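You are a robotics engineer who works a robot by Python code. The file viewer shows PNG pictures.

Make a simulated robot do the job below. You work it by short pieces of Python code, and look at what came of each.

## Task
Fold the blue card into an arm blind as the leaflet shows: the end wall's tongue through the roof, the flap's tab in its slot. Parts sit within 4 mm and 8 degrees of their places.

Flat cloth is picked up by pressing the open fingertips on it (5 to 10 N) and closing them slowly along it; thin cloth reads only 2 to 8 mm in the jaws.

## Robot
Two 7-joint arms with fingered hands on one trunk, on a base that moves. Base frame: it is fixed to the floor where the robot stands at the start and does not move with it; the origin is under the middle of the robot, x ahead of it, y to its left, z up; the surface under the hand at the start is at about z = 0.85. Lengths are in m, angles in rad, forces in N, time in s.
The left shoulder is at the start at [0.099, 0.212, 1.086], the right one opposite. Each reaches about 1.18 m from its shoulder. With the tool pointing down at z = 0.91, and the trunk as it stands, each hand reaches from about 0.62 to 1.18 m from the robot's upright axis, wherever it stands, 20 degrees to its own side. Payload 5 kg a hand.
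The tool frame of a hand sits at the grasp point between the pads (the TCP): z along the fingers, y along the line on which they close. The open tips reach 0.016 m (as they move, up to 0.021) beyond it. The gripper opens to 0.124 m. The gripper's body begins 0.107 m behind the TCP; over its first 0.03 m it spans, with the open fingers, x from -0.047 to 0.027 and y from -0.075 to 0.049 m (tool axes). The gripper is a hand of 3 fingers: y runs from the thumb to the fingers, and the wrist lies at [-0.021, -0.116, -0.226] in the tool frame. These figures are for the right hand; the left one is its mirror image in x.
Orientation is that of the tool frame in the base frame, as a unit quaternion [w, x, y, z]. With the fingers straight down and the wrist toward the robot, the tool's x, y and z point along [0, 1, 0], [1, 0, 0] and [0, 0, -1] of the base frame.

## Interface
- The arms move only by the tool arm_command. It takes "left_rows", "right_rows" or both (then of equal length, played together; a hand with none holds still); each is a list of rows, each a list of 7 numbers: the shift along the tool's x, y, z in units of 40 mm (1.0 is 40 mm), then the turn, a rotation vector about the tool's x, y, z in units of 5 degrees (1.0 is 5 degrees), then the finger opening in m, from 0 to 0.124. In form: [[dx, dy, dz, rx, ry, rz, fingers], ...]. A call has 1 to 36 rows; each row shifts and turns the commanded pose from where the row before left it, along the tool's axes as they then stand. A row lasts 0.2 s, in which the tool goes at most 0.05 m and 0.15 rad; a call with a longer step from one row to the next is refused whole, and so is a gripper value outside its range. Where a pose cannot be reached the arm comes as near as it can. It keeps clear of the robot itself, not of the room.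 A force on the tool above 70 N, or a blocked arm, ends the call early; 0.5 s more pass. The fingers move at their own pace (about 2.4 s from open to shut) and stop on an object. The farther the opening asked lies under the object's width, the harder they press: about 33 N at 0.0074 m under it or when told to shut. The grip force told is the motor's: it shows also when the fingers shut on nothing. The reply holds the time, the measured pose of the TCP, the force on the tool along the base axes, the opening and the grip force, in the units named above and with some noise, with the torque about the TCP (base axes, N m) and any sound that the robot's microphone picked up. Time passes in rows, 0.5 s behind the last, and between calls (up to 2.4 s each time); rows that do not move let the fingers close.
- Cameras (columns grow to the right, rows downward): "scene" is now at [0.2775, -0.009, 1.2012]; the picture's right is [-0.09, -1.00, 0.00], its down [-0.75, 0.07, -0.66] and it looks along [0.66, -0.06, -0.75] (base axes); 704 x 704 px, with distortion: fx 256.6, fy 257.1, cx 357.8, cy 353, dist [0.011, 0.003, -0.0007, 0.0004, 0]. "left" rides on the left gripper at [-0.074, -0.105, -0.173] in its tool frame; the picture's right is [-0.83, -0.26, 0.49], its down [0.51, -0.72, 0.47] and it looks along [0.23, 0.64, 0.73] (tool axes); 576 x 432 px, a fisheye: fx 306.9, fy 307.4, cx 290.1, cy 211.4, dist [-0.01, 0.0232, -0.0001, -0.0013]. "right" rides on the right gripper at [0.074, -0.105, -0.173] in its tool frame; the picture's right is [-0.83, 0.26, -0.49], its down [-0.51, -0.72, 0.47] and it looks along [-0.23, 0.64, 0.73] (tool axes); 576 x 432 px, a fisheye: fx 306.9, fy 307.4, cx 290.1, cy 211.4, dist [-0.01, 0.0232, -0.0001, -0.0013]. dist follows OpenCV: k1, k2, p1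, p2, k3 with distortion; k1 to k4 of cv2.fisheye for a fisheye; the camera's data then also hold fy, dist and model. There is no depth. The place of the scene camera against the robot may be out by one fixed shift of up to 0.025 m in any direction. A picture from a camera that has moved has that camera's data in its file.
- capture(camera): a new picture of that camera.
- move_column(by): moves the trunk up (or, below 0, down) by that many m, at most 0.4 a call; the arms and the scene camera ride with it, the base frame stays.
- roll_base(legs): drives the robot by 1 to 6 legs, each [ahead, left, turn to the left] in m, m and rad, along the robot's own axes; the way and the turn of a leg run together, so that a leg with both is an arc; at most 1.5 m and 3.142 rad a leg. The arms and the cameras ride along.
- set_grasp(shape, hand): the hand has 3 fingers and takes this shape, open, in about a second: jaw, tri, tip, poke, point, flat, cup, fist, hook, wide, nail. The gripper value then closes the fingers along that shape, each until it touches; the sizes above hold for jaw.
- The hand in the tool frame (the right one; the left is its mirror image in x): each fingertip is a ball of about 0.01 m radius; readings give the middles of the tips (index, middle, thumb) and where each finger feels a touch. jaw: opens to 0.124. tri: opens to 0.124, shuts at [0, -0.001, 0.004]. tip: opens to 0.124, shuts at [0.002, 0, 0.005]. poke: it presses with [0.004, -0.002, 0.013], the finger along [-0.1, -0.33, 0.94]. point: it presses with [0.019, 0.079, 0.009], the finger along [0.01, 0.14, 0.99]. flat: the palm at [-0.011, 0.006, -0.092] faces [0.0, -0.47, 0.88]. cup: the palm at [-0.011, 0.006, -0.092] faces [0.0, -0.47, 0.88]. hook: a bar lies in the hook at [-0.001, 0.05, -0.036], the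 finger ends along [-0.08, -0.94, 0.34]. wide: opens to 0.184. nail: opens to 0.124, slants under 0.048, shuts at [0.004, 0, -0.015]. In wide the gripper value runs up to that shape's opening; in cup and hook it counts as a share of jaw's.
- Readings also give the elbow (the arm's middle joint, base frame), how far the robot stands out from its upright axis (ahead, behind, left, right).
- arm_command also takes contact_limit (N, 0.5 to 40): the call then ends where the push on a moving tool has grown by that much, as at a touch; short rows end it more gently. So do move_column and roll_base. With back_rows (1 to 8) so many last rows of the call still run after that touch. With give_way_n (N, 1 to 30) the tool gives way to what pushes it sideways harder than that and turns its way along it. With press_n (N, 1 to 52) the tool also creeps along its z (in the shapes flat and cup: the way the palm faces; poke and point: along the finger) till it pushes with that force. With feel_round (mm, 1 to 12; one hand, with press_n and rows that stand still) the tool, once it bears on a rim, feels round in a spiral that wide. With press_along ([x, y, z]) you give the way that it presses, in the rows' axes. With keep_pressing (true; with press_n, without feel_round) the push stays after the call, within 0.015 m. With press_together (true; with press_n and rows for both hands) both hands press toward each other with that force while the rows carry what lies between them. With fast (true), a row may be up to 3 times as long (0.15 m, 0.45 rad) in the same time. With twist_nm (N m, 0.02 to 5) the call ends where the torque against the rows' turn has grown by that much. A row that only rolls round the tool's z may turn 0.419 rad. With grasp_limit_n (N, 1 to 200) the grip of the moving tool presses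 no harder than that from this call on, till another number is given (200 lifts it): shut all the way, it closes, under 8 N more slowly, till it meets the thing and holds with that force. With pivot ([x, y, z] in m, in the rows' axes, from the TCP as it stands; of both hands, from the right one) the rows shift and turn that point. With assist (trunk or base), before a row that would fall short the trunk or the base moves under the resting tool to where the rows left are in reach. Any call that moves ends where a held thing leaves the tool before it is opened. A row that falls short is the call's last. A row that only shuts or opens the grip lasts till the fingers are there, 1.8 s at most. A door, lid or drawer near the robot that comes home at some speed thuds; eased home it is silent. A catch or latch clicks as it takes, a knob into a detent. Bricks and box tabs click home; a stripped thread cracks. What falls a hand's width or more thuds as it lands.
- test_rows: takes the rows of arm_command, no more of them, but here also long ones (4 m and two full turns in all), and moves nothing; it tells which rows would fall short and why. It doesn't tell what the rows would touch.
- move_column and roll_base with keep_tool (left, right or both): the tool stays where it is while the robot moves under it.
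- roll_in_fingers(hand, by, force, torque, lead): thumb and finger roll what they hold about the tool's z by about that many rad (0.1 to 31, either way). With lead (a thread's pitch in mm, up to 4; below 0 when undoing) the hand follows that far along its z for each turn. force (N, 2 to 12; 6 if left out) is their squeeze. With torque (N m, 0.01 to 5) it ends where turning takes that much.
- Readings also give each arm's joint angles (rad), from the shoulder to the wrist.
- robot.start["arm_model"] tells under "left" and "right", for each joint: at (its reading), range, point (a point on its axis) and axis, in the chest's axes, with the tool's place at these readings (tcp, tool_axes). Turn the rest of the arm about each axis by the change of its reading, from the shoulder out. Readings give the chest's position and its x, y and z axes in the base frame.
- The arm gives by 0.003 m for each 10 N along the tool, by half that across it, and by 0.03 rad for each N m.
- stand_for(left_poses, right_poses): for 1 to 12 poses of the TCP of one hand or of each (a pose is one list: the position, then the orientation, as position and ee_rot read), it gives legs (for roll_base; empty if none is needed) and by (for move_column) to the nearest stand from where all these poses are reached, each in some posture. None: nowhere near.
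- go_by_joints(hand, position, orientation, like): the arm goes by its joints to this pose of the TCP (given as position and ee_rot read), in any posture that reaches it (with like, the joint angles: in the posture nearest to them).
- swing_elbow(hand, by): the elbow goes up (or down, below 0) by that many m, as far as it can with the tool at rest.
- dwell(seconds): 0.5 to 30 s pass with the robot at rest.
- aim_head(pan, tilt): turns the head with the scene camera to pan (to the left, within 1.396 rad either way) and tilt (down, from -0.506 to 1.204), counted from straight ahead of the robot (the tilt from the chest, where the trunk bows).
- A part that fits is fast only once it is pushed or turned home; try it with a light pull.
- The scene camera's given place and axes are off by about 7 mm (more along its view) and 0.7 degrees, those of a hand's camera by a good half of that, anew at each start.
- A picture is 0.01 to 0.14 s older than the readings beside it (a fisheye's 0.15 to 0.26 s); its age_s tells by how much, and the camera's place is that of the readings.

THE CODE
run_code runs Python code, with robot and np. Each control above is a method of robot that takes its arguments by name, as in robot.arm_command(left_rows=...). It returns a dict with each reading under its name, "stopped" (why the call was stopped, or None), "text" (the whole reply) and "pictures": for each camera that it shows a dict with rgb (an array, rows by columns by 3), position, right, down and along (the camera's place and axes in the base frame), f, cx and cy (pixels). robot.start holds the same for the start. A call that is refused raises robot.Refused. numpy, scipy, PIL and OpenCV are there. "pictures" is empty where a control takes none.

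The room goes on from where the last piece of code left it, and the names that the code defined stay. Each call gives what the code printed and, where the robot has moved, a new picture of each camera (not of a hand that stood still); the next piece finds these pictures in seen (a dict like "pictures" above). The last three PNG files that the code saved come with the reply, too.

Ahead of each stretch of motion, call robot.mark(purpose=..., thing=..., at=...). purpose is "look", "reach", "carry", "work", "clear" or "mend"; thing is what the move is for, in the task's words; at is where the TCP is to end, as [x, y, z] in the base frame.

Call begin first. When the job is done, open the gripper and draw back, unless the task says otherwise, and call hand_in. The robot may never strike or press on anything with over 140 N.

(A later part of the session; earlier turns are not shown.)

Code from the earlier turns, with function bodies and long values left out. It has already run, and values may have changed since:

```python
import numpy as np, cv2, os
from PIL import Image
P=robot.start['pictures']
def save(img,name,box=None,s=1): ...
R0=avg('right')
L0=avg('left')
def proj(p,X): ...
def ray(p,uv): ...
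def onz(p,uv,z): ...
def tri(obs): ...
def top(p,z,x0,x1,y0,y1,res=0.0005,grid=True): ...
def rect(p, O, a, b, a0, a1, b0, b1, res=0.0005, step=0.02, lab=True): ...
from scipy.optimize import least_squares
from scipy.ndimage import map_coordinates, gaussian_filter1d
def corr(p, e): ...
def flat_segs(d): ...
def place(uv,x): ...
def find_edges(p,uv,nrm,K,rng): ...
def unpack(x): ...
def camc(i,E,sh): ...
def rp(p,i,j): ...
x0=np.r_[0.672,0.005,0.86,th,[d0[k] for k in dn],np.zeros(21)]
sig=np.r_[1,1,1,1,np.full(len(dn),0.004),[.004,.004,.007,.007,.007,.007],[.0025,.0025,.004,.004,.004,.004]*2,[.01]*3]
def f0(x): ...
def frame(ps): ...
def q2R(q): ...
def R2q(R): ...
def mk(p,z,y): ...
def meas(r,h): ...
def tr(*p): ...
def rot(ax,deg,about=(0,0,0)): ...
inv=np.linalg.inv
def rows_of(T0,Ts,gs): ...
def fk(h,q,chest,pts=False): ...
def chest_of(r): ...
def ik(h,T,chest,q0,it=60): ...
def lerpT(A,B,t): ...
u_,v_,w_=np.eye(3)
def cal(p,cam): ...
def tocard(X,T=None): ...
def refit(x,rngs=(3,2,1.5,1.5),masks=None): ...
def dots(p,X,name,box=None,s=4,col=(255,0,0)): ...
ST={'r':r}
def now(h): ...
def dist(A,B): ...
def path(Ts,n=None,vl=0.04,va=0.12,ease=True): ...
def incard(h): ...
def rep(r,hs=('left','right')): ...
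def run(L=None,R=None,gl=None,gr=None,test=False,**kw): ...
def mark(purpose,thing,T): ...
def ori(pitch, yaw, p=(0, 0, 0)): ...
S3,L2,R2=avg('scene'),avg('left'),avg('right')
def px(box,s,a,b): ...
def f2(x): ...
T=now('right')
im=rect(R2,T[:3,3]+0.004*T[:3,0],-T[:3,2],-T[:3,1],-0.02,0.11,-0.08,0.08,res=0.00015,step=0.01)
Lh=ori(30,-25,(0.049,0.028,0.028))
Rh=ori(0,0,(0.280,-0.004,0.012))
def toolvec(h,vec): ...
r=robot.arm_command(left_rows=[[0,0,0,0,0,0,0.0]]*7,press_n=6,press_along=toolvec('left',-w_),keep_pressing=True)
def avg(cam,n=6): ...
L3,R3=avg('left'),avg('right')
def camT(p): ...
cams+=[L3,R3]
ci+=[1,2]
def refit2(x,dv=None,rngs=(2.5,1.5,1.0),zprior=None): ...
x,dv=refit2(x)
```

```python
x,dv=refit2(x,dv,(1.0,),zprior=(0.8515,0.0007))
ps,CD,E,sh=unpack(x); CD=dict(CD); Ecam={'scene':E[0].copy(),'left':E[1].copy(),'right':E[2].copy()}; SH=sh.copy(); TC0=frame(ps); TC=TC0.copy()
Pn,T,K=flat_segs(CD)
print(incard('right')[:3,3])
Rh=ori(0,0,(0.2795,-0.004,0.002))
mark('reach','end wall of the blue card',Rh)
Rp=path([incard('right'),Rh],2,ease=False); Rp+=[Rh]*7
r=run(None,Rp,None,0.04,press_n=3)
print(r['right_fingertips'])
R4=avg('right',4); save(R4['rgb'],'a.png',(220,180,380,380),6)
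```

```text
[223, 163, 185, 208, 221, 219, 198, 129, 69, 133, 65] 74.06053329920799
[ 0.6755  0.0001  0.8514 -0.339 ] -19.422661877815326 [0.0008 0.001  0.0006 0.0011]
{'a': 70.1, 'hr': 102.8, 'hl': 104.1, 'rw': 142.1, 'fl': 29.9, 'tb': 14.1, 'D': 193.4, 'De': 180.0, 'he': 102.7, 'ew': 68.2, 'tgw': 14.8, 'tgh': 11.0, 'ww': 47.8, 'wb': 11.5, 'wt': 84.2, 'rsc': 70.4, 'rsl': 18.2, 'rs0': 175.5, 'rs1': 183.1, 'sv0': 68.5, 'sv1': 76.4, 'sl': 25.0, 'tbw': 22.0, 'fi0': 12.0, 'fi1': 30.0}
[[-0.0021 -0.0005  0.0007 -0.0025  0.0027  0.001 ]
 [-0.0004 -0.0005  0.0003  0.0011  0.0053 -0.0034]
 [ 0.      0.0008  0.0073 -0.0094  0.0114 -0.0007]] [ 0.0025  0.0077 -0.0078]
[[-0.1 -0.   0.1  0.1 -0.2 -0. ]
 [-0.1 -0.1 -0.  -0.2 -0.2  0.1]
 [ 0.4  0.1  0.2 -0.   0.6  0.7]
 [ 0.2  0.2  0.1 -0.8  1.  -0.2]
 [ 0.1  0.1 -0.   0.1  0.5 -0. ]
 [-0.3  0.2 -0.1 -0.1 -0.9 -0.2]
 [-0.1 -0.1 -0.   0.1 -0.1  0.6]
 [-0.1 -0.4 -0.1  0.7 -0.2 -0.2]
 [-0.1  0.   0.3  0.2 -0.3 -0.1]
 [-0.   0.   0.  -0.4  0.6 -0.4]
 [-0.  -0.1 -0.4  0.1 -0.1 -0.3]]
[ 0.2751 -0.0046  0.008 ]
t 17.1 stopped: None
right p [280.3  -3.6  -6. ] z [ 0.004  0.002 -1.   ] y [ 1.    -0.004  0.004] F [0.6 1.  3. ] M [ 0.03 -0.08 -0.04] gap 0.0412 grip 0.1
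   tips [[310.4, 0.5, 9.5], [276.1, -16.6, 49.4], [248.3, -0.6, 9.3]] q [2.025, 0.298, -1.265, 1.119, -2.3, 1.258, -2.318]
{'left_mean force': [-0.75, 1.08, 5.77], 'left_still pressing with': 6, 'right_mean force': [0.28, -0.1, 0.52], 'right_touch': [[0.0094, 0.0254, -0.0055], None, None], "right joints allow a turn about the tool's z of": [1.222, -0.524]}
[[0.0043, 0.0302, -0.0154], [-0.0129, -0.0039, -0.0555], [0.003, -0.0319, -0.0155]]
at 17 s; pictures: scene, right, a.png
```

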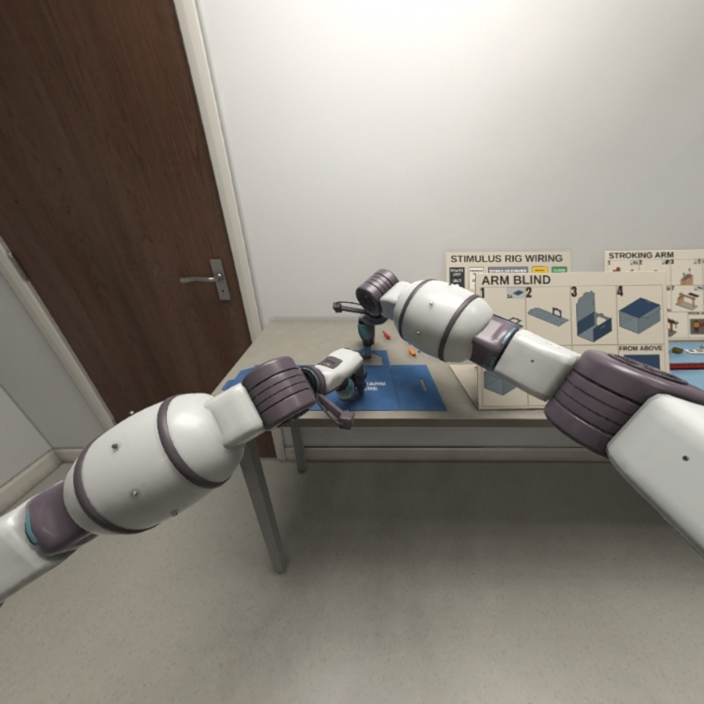

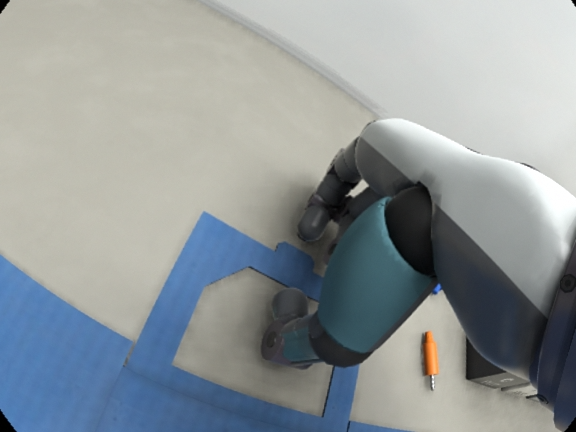

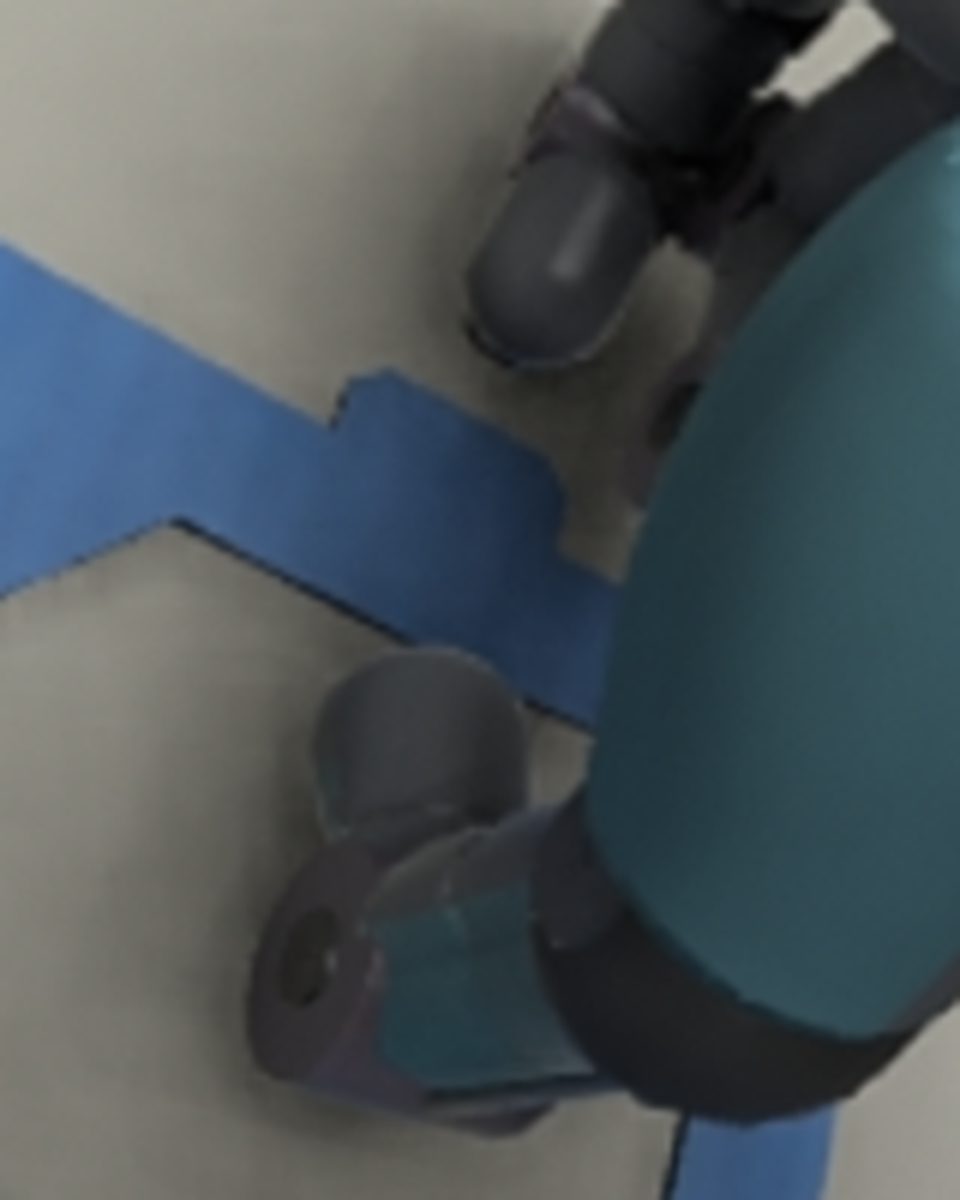

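```python
mark('reach','end wall of the blue card',incard('right'))
r=robot.arm_command(right_rows=[[0,0,0,0,0,0,0.012]]*5,press_n=3,grasp_limit_n=5); ST['r']=r; rep(r,['right']); print(r['right_fingertips'])
R4=avg('right',4); save(R4['rgb'],'a.png',(220,180,380,380),6)
```

```text
t 18.7 stopped: stopped in row 3 (right hand): the held thing left the tool; the commanded pose is now the measured one
right p [281.4  -4.1  -6.7] z [ 0.007 -0.005 -1.   ] y [ 1.    -0.006  0.007] F [2.1 0.4 1.3] M [-0.01  0.03  0.02] gap 0.0248 grip 5.0
   tips [[301.1, 0.2, 8.4], [276.0, -16.2, 59.3], [257.5, -0.8, 10.0]] q [2.026, 0.295, -1.269, 1.114, -2.304, 1.258, -2.321]
{'left_mean force': [-0.54, 2.02, 6.44], 'left_still pressing with': 6, 'right_mean force': [2.15, -0.71, 1.84], 'right_touch': [[0.0021, 0.013, -0.0057], None, [-0.0021, -0.0165, -0.0081]], "right joints allow a turn about the tool's z of": [1.222, -0.524], 'stopped in row 3 (right hand)': 'the held thing left the tool; the commanded pose is now the measured one'}
[[0.0044, 0.0198, -0.015], [-0.0124, -0.0049, -0.066], [0.0031, -0.0238, -0.0169]]
at 19 s; pictures: scene, right, a.png
```

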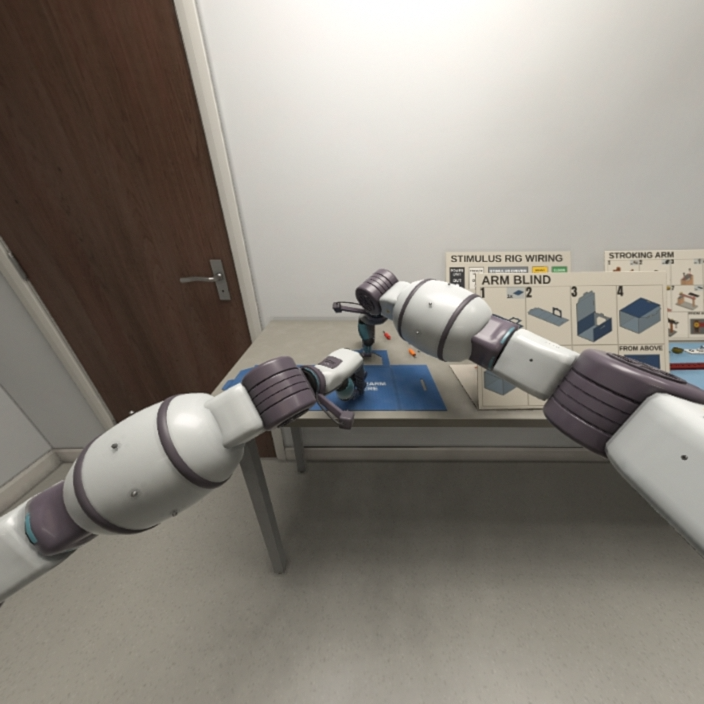

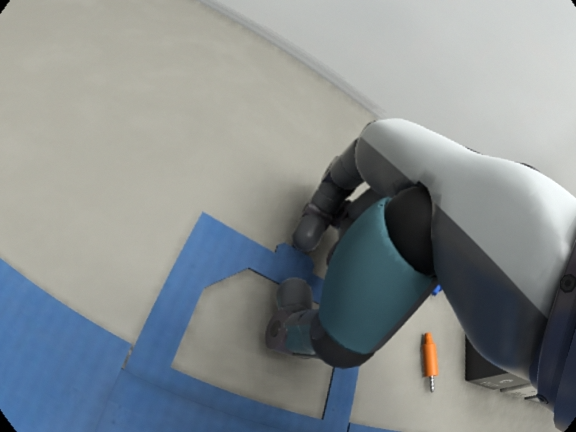

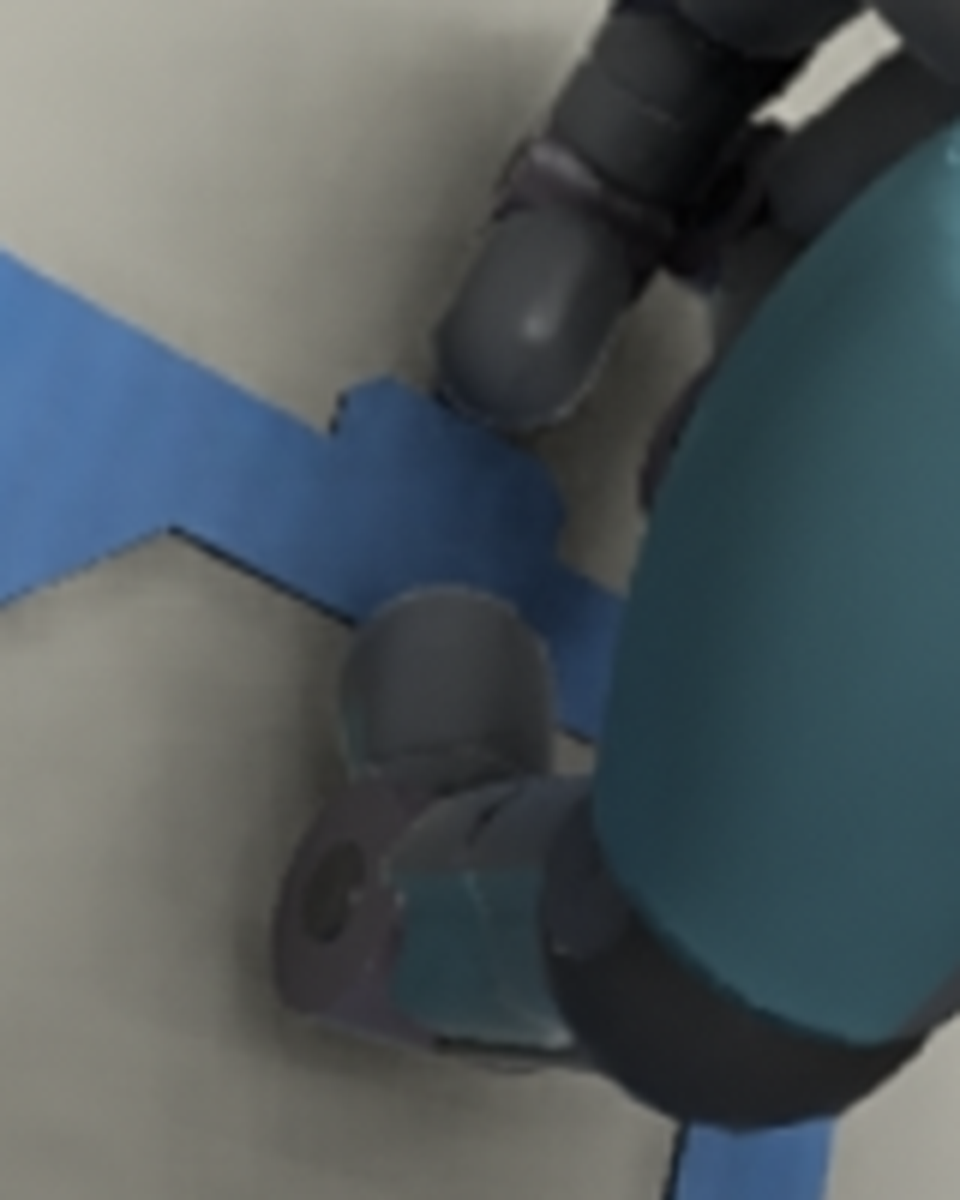

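```python
HE=np.array([CD['De'],0,-0.0006]); T0=incard('right')
Rp=[rot(v_,-a,HE)@T0 for a in (1,3,6,9,12)]
mark('work','fold up the end wall of the blue card',Rp[-1])
r=run(None,Rp,None,0.012); print(r['right_fingertips'])
R4=avg('right',4); save(R4['rgb'],'a.png',(120,170,380,400),5)
```

```text
t 20.2 stopped: None
right p [280.5  -3.4  14.9] z [ 0.215 -0.01  -0.976] y [ 0.976 -0.007  0.215] F [ 2.2 -0.2  0.2] M [-0.03  0.01  0.04] gap 0.0241 grip 4.9
   tips [[296.9, 2.0, 33.2], [261.4, -15.3, 81.5], [253.7, -0.0, 26.2]] q [2.007, 0.375, -1.3, 1.304, -2.501, 1.189, -2.154]
{'left_still pressing with': 6, 'right_touch': [[-0.0005, 0.0129, -0.0059], None, [-0.0022, -0.0164, -0.0072]], "right joints allow a turn about the tool's z of": [1.745, -0.698]}
[[0.0055, 0.0199, -0.0144], [-0.0126, -0.0042, -0.0691], [0.0031, -0.0238, -0.0169]]
at 20 s; pictures: scene, right, a.png
```

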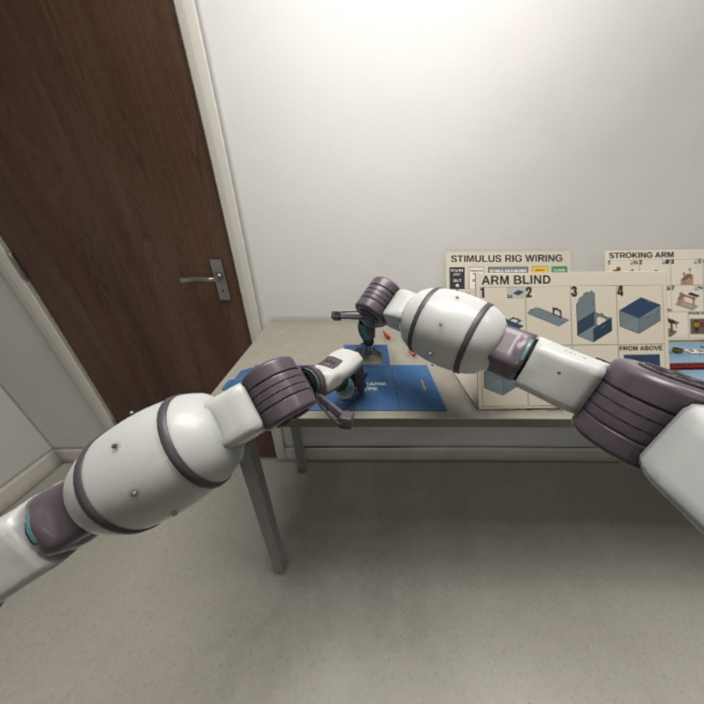

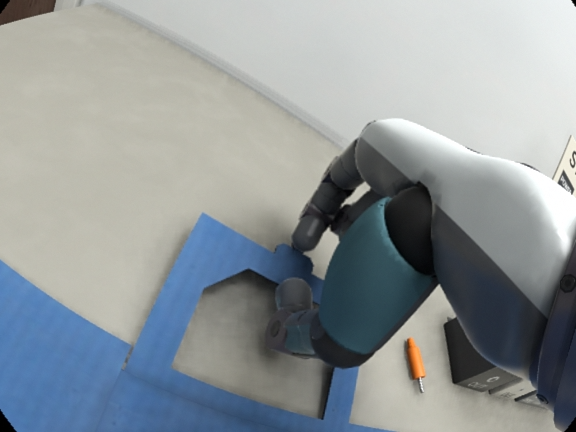

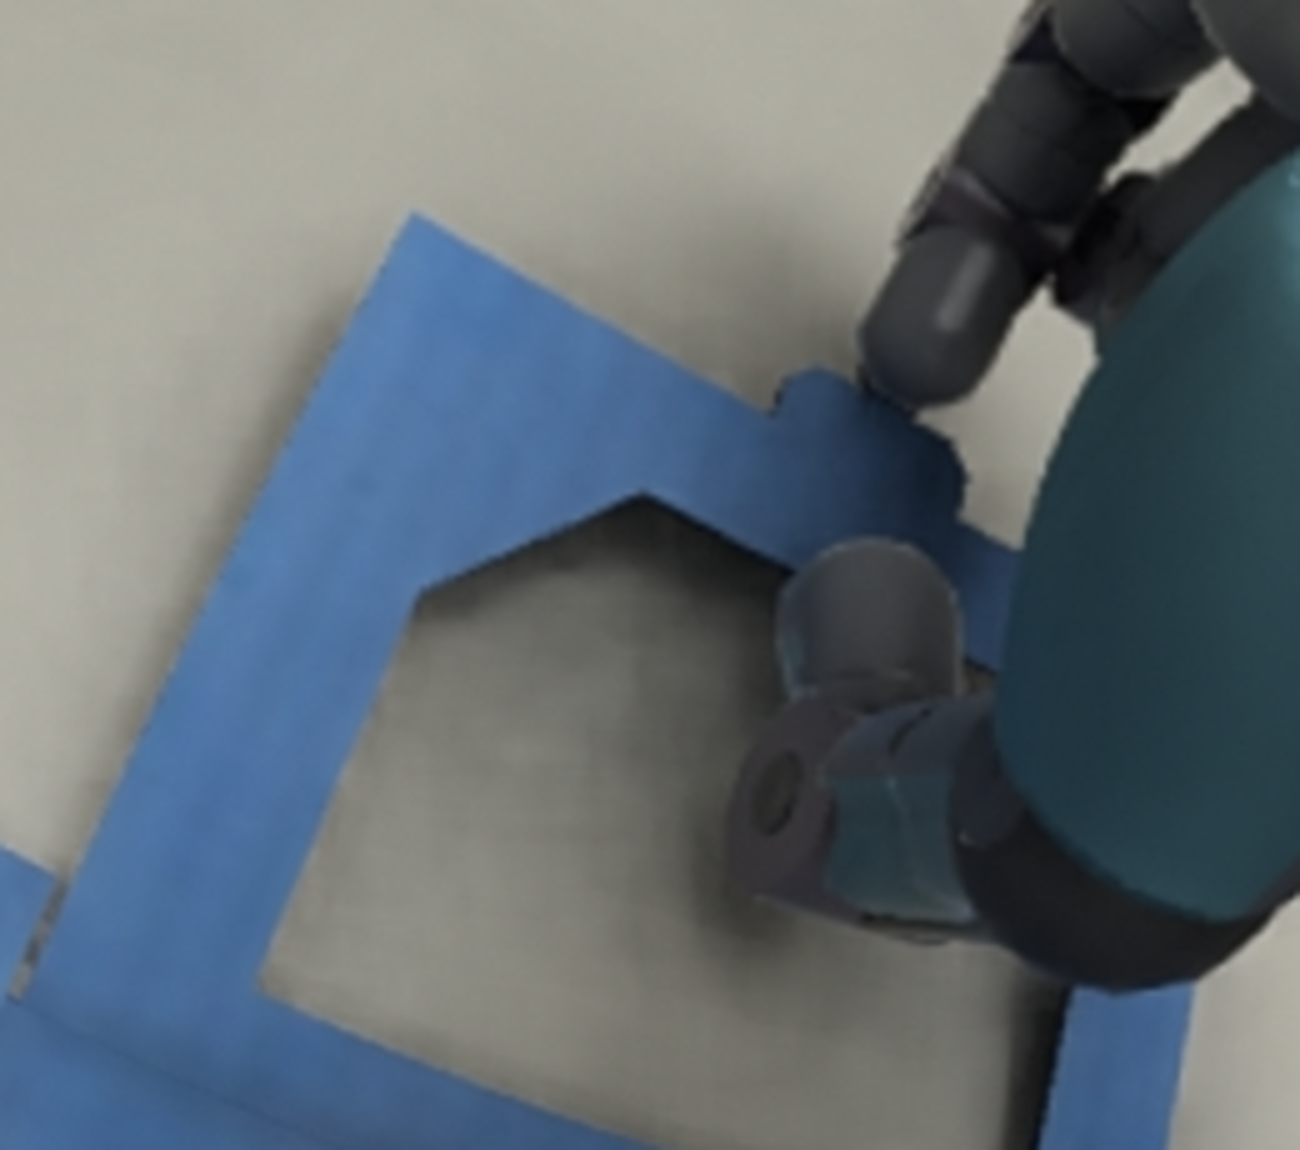

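```python
Rp=[rot(v_,-a,HE)@T0 for a in (15,19,23,26,28)]
run(None,Rp,None,0.012,test=True)
mark('work','fold up the end wall of the blue card',Rp[-1])
Rp+= [Rp[-1]]*4
r=run(None,Rp,None,[0.012]*9); print(r['right_fingertips'])
R5=avg('right',4); save(R5['rgb'],'a.png',(120,170,380,400),5)
```

```text
['every row is in reach']
t 21.5 stopped: stopped in row 5 (right hand): the held thing left the tool; the commanded pose is now the measured one
right p [275.6  -5.   33.4] z [ 0.391 -0.002 -0.92 ] y [ 0.92  -0.007  0.391] F [ 0.2  1.1 -0.2] M [-0.02 -0.02  0.02] gap 0.0152 grip 4.9
   tips [[282.6, 1.1, 52.6], [244.6, -17.4, 95.3], [249.8, -1.4, 40.8]] q [1.983, 0.433, -1.318, 1.443, -2.698, 1.145, -2.012]
{'left_still pressing with': 6, "right joints allow a turn about the tool's z of": [0.873, -0.698], 'stopped in row 5 (right hand)': 'the held thing left the tool; the commanded pose is now the measured one'}
[[0.0062, 0.014, -0.015], [-0.0126, -0.0042, -0.0691], [0.0034, -0.0208, -0.0169]]
at 22 s; pictures: scene, right, a.png
```

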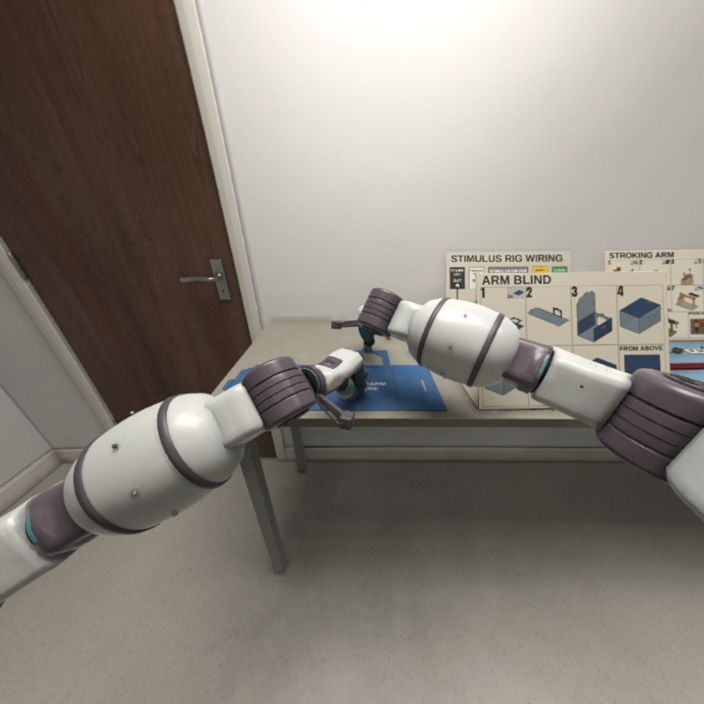

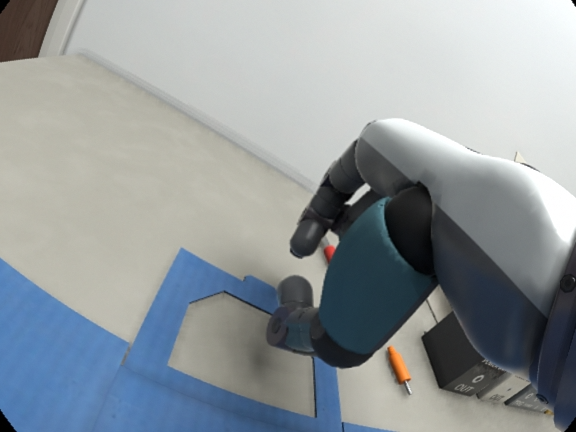

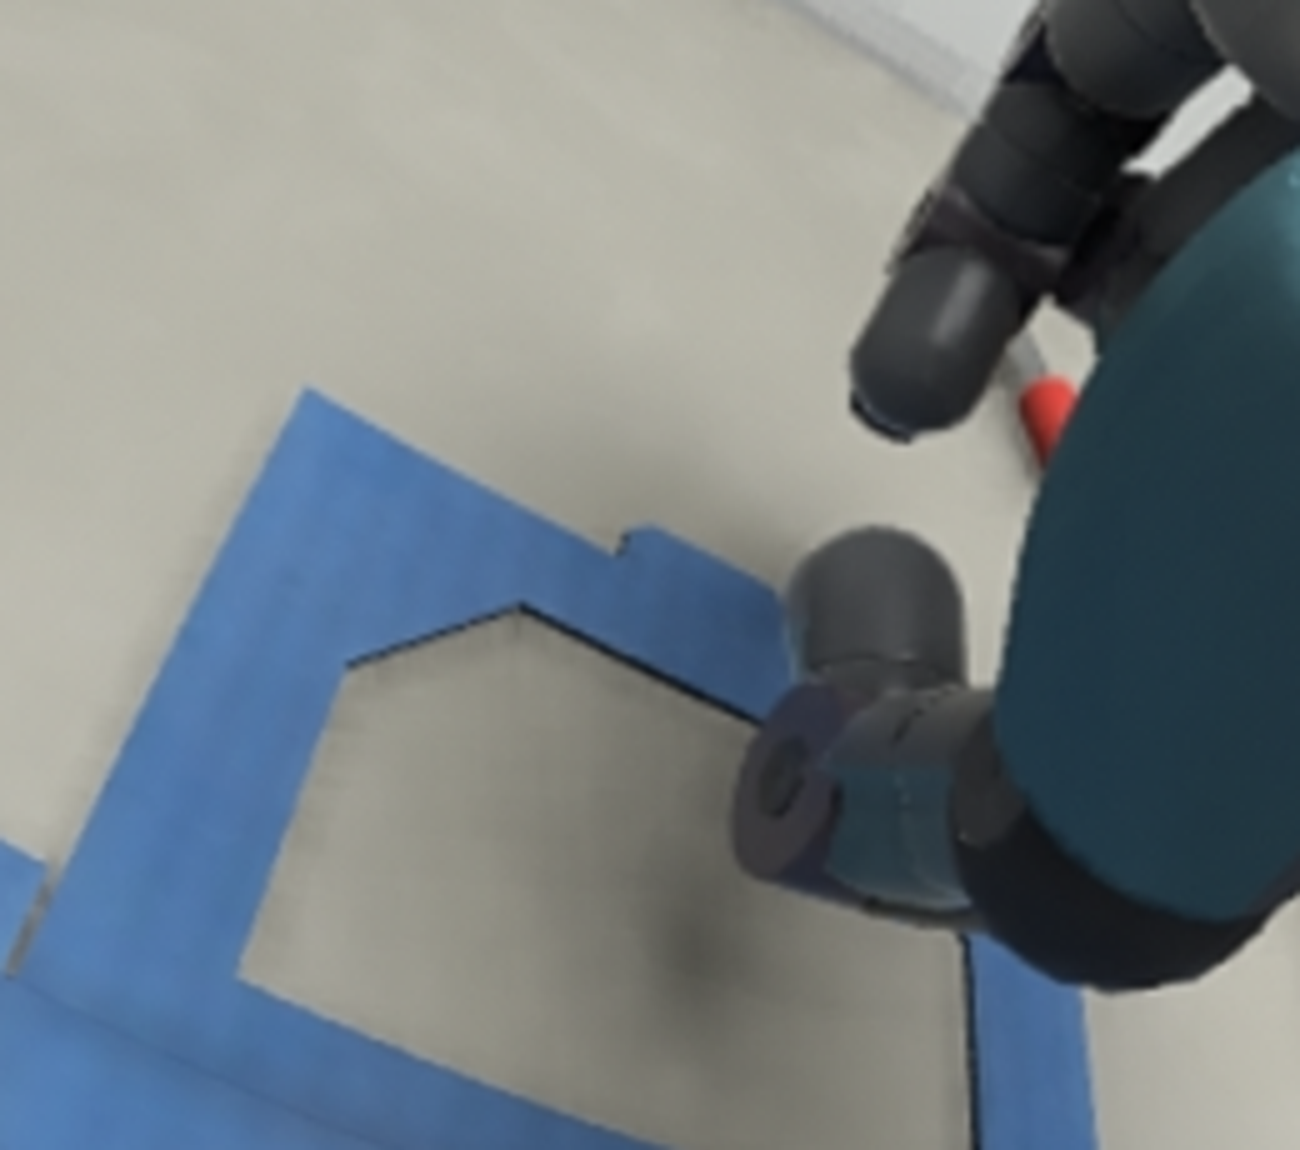

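```python
TH=0.0013
def panelT(A):
    g=CD;a=g['a'];v1=a+g['hl'];v2=v1+g['rw'];v3=v2+g['fl'];h=-TH/2
    L=rot(u_,A['l'],(0,a,h));Ro=L@rot(u_,A['o'],(0,v1,h));F=Ro@rot(u_,A['f'],(0,v2,h))
    return dict(b=np.eye(4),e=rot(v_,-A['e'],(g['De'],0,h)),r=rot(u_,-A['r'],(0,-a,h)),l=L,o=Ro,f=F,t=F@rot(u_,A['t'],(0,v3,h)))
def loops():
    g=type('g',(),CD); a=g.a; v1=a+g.hl; v2=v1+g.rw; v3=v2+g.fl; v4=v3+g.tb; vr=-a-g.hr; m=g.D/2; et=g.De+g.he; c=v1+g.rsc; wt=g.De+g.wt; wb=g.De+g.wb
    return {'b':[[(0,-a),(0,a),(g.De,a),(g.De,-a)]],
    'r':[[(0,-a),(0,vr),(g.D,vr),(g.D,-a)],[(m-g.sl,-a-g.sv0),(m+g.sl,-a-g.sv0),(m+g.sl,-a-g.sv1),(m-g.sl,-a-g.sv1)]],
    'l':[[(0,a),(0,v1),(g.D,v1),(g.D,a)]],
    'o':[[(0,v1),(0,v2),(g.D,v2),(g.D,v1)],[(g.rs0,c-g.rsl),(g.rs0,c+g.rsl),(g.rs1,c+g.rsl),(g.rs1,c-g.rsl)]],
    'f':[[(g.fi0,v2),(g.fi1,v3),(g.D-g.fi1,v3),(g.D-g.fi0,v2)]],
    't':[[(m-g.tbw,v3),(m-g.tbw,v4-.004),(m-g.tbw+.004,v4),(m+g.tbw-.004,v4),(m+g.tbw,v4-.004),(m+g.tbw,v3)]],
    'e':[[(g.De,g.ew),(et,g.ew),(et,g.tgw),(et+g.tgh-.004,g.tgw),(et+g.tgh,g.tgw-.004),(et+g.tgh,-g.tgw+.004),(et+g.tgh-.004,-g.tgw),(et,-g.tgw),(et,-g.ew),(g.De,-g.ew)],
         [(wb,g.ww),(wt-.022,g.ww),(wt,g.ww-.019),(wt,-g.ww+.019),(wt-.022,-g.ww),(wb,-g.ww)]]}
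def samples(step=0.006):
    out=[]
    for k,ls in loops().items():
        for li,l in enumerate(ls):
            for j in range(len(l)):
                A_,B_=np.array(l[j]),np.array(l[(j+1)%len(l)]);n=max(1,int(np.linalg.norm(B_-A_)/step));t=(B_-A_)/np.linalg.norm(B_-A_)
                for s in (np.arange(n)+.5)/n: out.append((k,li,j,*(A_+(B_-A_)*s),*t))
    return out
SM=samples(); SK=np.array([s[0] for s in SM]); SL=np.array([s[1] for s in SM]); SJ=np.array([s[2] for s in SM]); SP=np.array([[s[3],s[4],-TH/2,1] for s in SM]); STn=np.array([[s[5],s[6],0,0] for s in SM])
def cardT(A): return TC0@tr(A['u']/1000,A['v']/1000,A.get('w',0)/1000)@rot(w_,A['yaw'],(.09,0,0))@rot(u_,A.get('roll',0))@rot(v_,A.get('pitch',0))
def mpts(A,Pp=None):
    Pp=SP if Pp is None else Pp; PT=panelT(A);Tc=cardT(A);X=np.zeros((len(Pp),3))
    for k,T in PT.items(): X[SK==k]=(Pp[SK==k]@(Tc@T).T)[:,:3]
    return X
A=dict(u=0,v=0,yaw=0,e=0,r=0,l=0,o=0,f=0,t=0)
def edges2(p,uv,nrm,rng,thr=6):
    im=p.get('f32',p['rgb']).astype(np.float32);H,Wd=im.shape[:2]
    s=np.arange(-rng-2,rng+2.01,0.1); out=np.full(len(uv),np.nan)
    for i in range(len(uv)):
        if not(4<uv[i,0]<Wd-4 and 4<uv[i,1]<H-4): continue
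        tg=np.array([-nrm[i,1],nrm[i,0]]); q=uv[i]+s[:,None,None]*nrm[i]+np.array([-1,0,1.])[None,:,None]*tg
        pr=np.stack([map_coordinates(im[...,c],[q[...,1],q[...,0]],order=1,mode='nearest').mean(1) for c in range(3)],1)
        bl=(pr[:,2]-pr[:,0])/(pr.sum(1)+10)*300
        if max(bl[0],bl[-1])<35: continue
        if min(bl[0],bl[-1])<25: g=np.abs(gaussian_filter1d(pr[:,0],5,order=1))*10
        else: g=np.linalg.norm(gaussian_filter1d(pr,5,order=1,axis=0),axis=1)*10
        loc=[j for j in range(20,len(s)-20) if g[j]>=g[j-1] and g[j]>g[j+1] and g[j]>thr and g[j]>0.5*g[20:-20].max()]
        if loc: out[i]=s[min(loc,key=lambda j:abs(s[j]))]
    return out
def visible(p,A,X):
    ok=np.ones(len(X),bool);PT=panelT(A);Tc=cardT(A)
    for k,ls in loops().items():
        Ti=inv(Tc@PT[k]);c=(Ti@np.r_[p['position'],1])[:3];Y=X@Ti[:3,:3].T+Ti[:3,3]
        t=(-TH/2-c[2])/(Y[:,2]-c[2]+1e-12);Q=c+(Y-c)*t[:,None];cand=np.where((t>0)&(t<0.985)&(SK!=k))[0]
        pol=[np.array(l,np.float32)*1000 for l in ls]
        for i in cand:
            pt=(float(Q[i,0]*1000),float(Q[i,1]*1000))
            if cv2.pointPolygonTest(pol[0],pt,True)>-1 and not(len(pol)>1 and cv2.pointPolygonTest(pol[1],pt,True)>1): ok[i]=False
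    return ok
def fit(A,views,keys,panels=None,rngs=(4,2.5,1.5),sel=None,quiet=False):
    A=dict(A); use=np.ones(len(SK),bool) if panels is None else np.isin(SK,list(panels))
    if sel is not None: use&=sel
    for rng in rngs:
        X=mpts(A);X2=mpts(A,SP+STn*1e-3);obs=[]
        for p in views:
            uv=proj(p,X);t=proj(p,X2)-uv;t/=np.linalg.norm(t,axis=1,keepdims=True);n=np.stack([-t[:,1],t[:,0]],1)
            u2=use&visible(p,A,X); s=np.full(len(X),np.nan);s[u2]=edges2(p,uv[u2],n[u2],rng);ok=~np.isnan(s);obs.append((ok,(uv+n*s[:,None])[ok],n[ok]))
        a0=np.array([A[k] for k in keys],float)
        def f(y):
            X=mpts({**A,**dict(zip(keys,y))})
            return np.r_[np.concatenate([((proj(p,X[ok])-m)*n).sum(1) for p,(ok,m,n) in zip(views,obs)])/0.4,(y-a0)/20]
        sol=least_squares(f,a0,loss='cauchy');A.update(zip(keys,map(float,sol.x)))
    if not quiet:
        sd=np.sqrt(np.diag(np.linalg.inv(sol.jac.T@sol.jac+1e-6*np.eye(len(keys)))))
        print({k:f'{A[k]:.1f}+-{s:.1f}' for k,s in zip(keys,sd)},[int(o[0].sum()) for o in obs],'med',np.median(np.abs(sol.fun))*.4)
    return A
def show(p,A,name,box=None,s=3,extra=None):
    X=mpts(A);X=X[visible(p,A,X)]
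    dots(p,X if extra is None else np.r_[X,extra],name,box,s)
r5=cal(R5,'right')
for e0 in (0,4,8): A2=fit({**A,'e':e0},[r5],['u','v','yaw','e'])
show(r5,A2,'a.png',(0,170,400,432),3.4)
```

```text
{'u': '-1.0+-0.5', 'v': '-0.2+-0.3', 'yaw': '0.0+-0.1', 'e': '0.3+-0.3'} [64] med 0.19630663499350043
{'u': '3.3+-0.1', 'v': '0.3+-0.1', 'yaw': '-0.2+-0.0', 'e': '-1.5+-0.1'} [111] med 0.1512491528379779
{'u': '3.2+-0.1', 'v': '0.4+-0.1', 'yaw': '-0.2+-0.0', 'e': '-0.7+-0.3'} [91] med 0.13093806053371493
at 22 s; pictures: a.png
```

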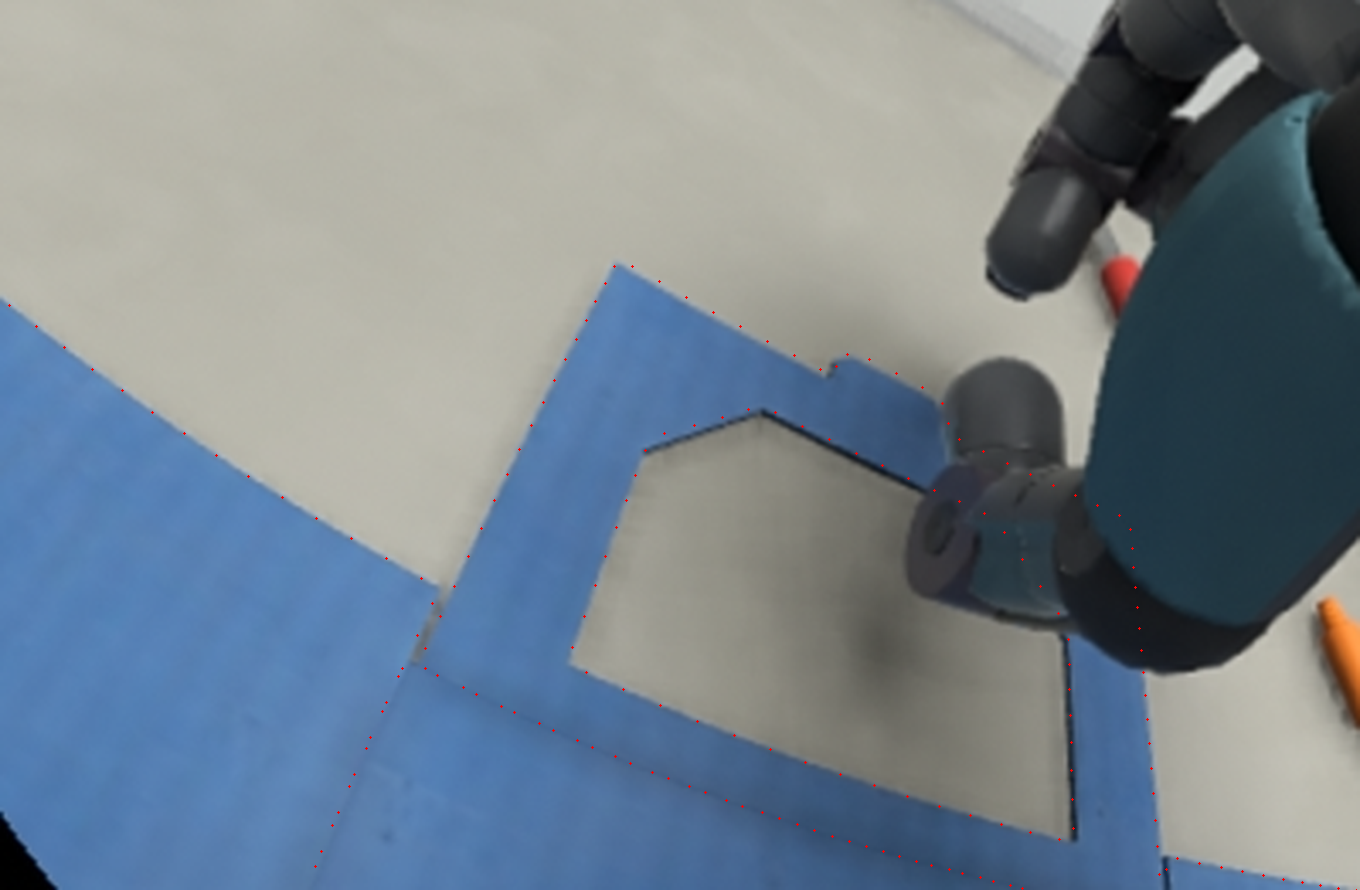

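```python
R6,L6=avg('right',4),avg('left',4)
print(R6['position']-R5['position'],np.abs(R6['f32']-R5['f32']).mean())
A2=fit({**A,'u':3,'e':0},[cal(R6,'right')],['u','v','yaw','e'])
A3=fit(A,[cal(L6,'left')],['u','v','yaw'],panels='brl')
A4=fit(A,[cal(L3,'left')],['u','v','yaw'],panels='brl')
A5=fit(A,[cal(R3,'right')],['u','v','yaw','e'])
show(cal(R6,'right'),A2,'a.png',(100,220,360,432),5)
save(L6['rgb'],'b.png',(240,140,420,280),7)
```

```text
[0. 0. 0.] 2.6019075
{'u': '3.3+-0.1', 'v': '0.3+-0.1', 'yaw': '-0.2+-0.0', 'e': '-1.6+-0.1'} [109] med 0.1667599912407834
{'u': '-1.8+-0.1', 'v': '-4.0+-0.1', 'yaw': '-0.1+-0.0'} [179] med 0.30115206917900755
{'u': '-0.7+-0.1', 'v': '-1.5+-0.1', 'yaw': '-0.0+-0.0'} [144] med 0.1020649928002218
{'u': '0.3+-0.0', 'v': '-0.2+-0.1', 'yaw': '-0.0+-0.0', 'e': '0.0+-0.1'} [115] med 0.09754444270857239
at 22 s; pictures: a.png, b.png
```

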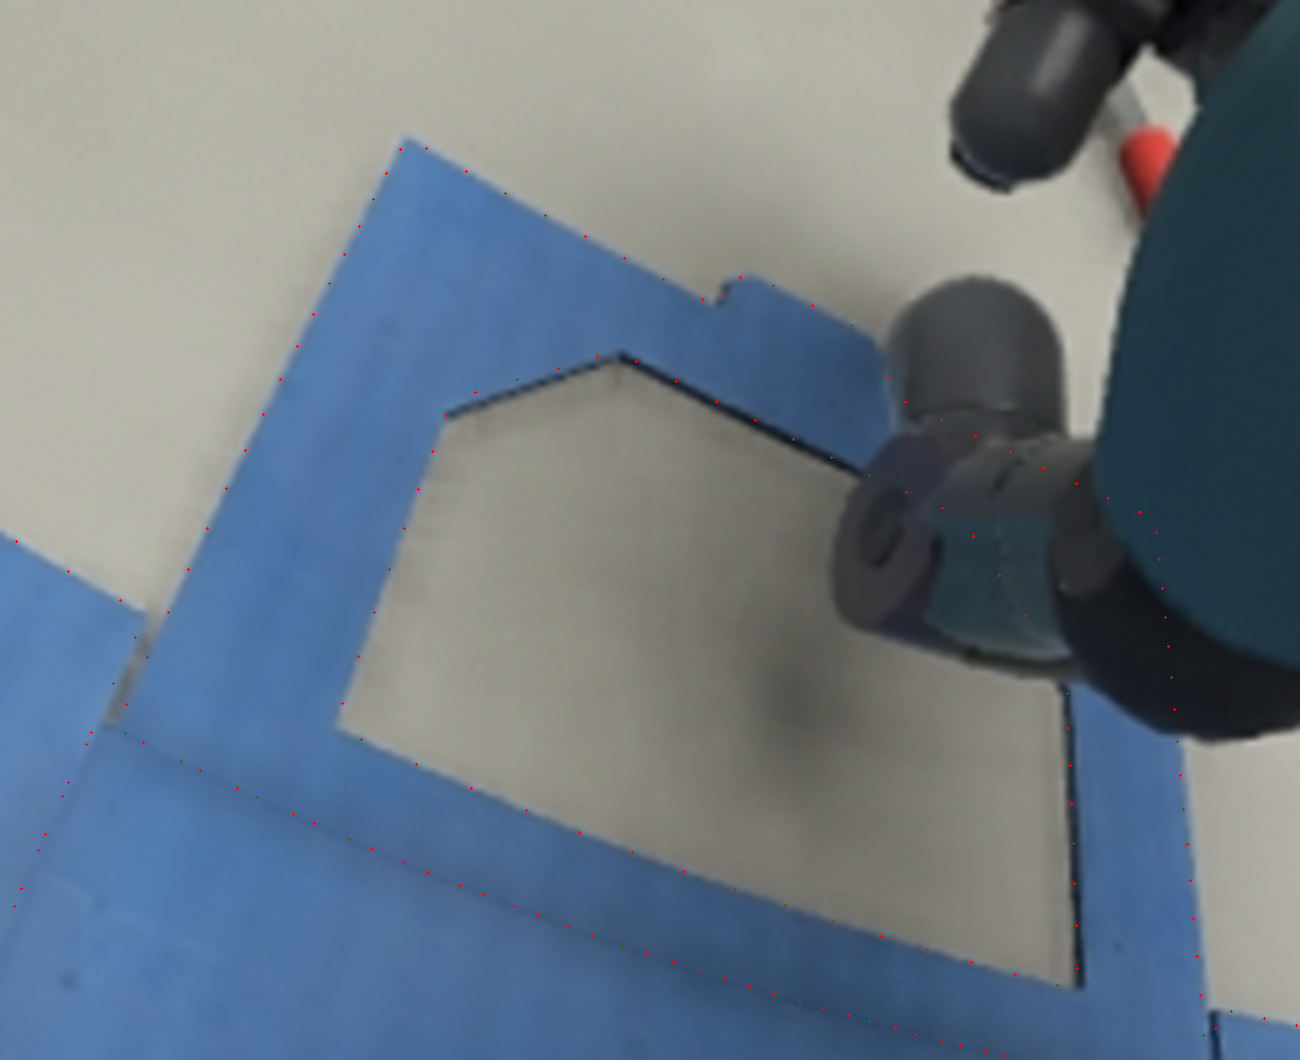

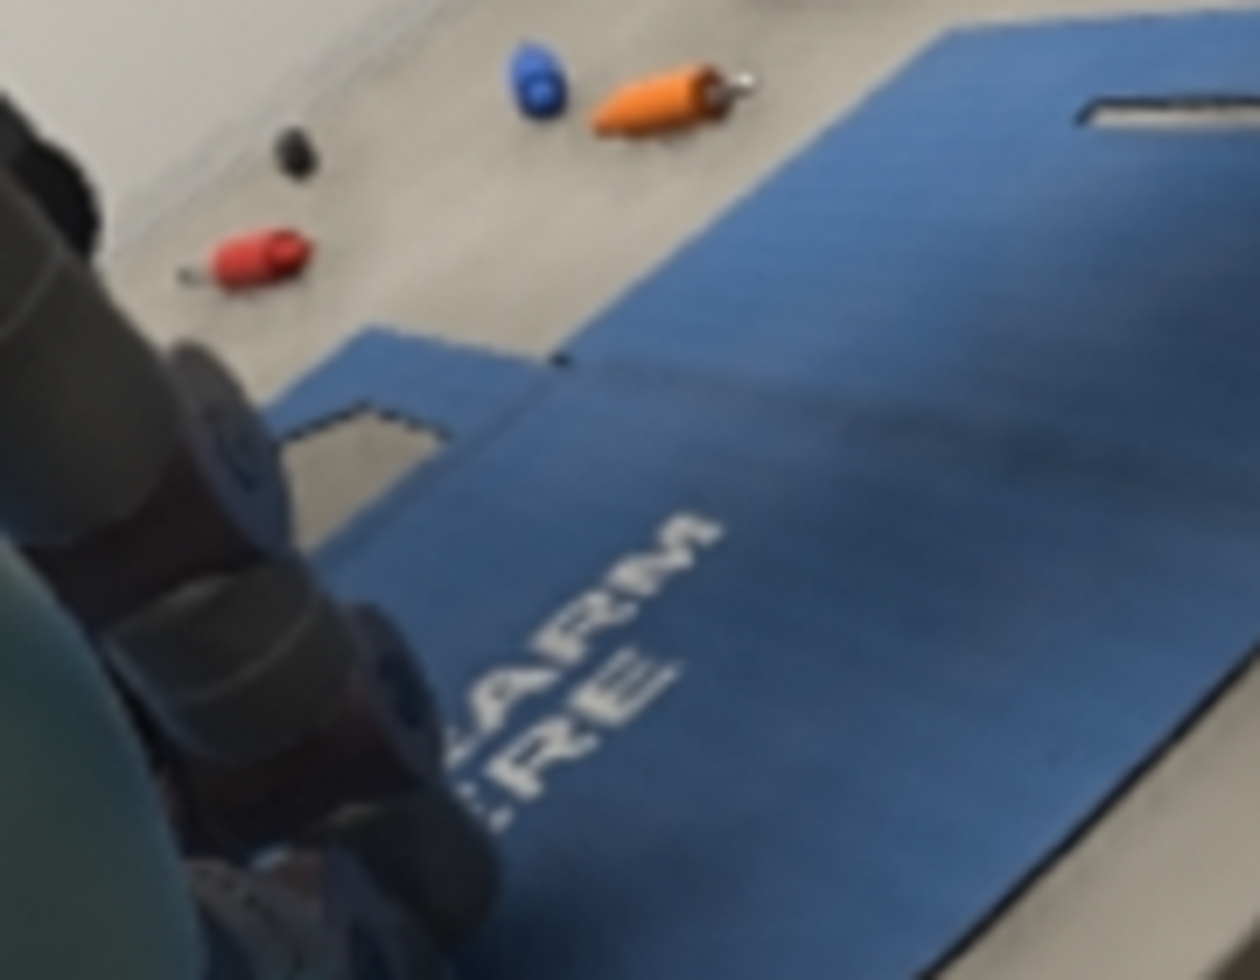

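```python
r=robot.dwell(seconds=0.5); ST['r']=r; rep(r)
R6,L6,S6=avg('right',4),avg('left',4),avg('scene',4)
print(tocard(R6['position']),tocard(R5['position']),tocard(L6['position']),tocard(L3['position']))
A2=fit({**A,'u':1.5,'e':0},[cal(R6,'right')],['u','v','yaw','e'])
A3=fit(A,[cal(L6,'left')],['u','v','yaw'],panels='brl')
A3=fit(A,[cal(S6,'scene')],['u','v','yaw'],panels='brl',rngs=(1.5,1))
show(cal(R6,'right'),A2,'a.png',(100,220,360,432),5)
```

```text
t 22.1 stopped: None
left p [46.5 29.7 18.1] z [ 0.453 -0.209 -0.867] y [ 0.789 -0.359  0.499] F [-1.1  0.6  5. ] M [0.   0.02 0.03] gap 0.0 grip 32.6
   tips [[49.1, 17.6, 16.2], [55.2, 41.0, 16.8], [44.8, 31.1, 15.7]] q [1.497, 0.691, -0.92, 2.124, 0.384, -1.072, 0.803]
right p [275.9  -4.8  33.9] z [ 0.391 -0.002 -0.92 ] y [ 0.92  -0.007  0.391] F [0.1 0.3 0.2] M [ 0.    0.   -0.02] gap 0.0123 grip 0.1
   tips [[285.2, 1.1, 55.2], [248.7, -17.9, 86.9], [253.5, -1.3, 41.9]] q [1.984, 0.433, -1.318, 1.443, -2.698, 1.145, -2.012]
{'left_mean force': [-1.2, 1.01, 5.63], 'left_still pressing with': 6, 'right_mean force': [0.23, 0.09, -0.22]}
[0.1119 0.0705 0.1527] [0.1121 0.0711 0.1519] [-0.1453  0.0363  0.1144] [-0.1456  0.0367  0.1142]
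{'u': '1.6+-0.1', 'v': '-0.5+-0.1', 'yaw': '-0.3+-0.0', 'e': '0.2+-0.1'} [107] med 0.1771820690614327
{'u': '-1.6+-0.1', 'v': '-3.5+-0.2', 'yaw': '-0.2+-0.0'} [171] med 0.3967856245301339
{'u': '-1.8+-0.2', 'v': '-0.6+-0.2', 'yaw': '-0.0+-0.1'} [108] med 0.07587627607713261
at 22 s; pictures: scene, a.png
```

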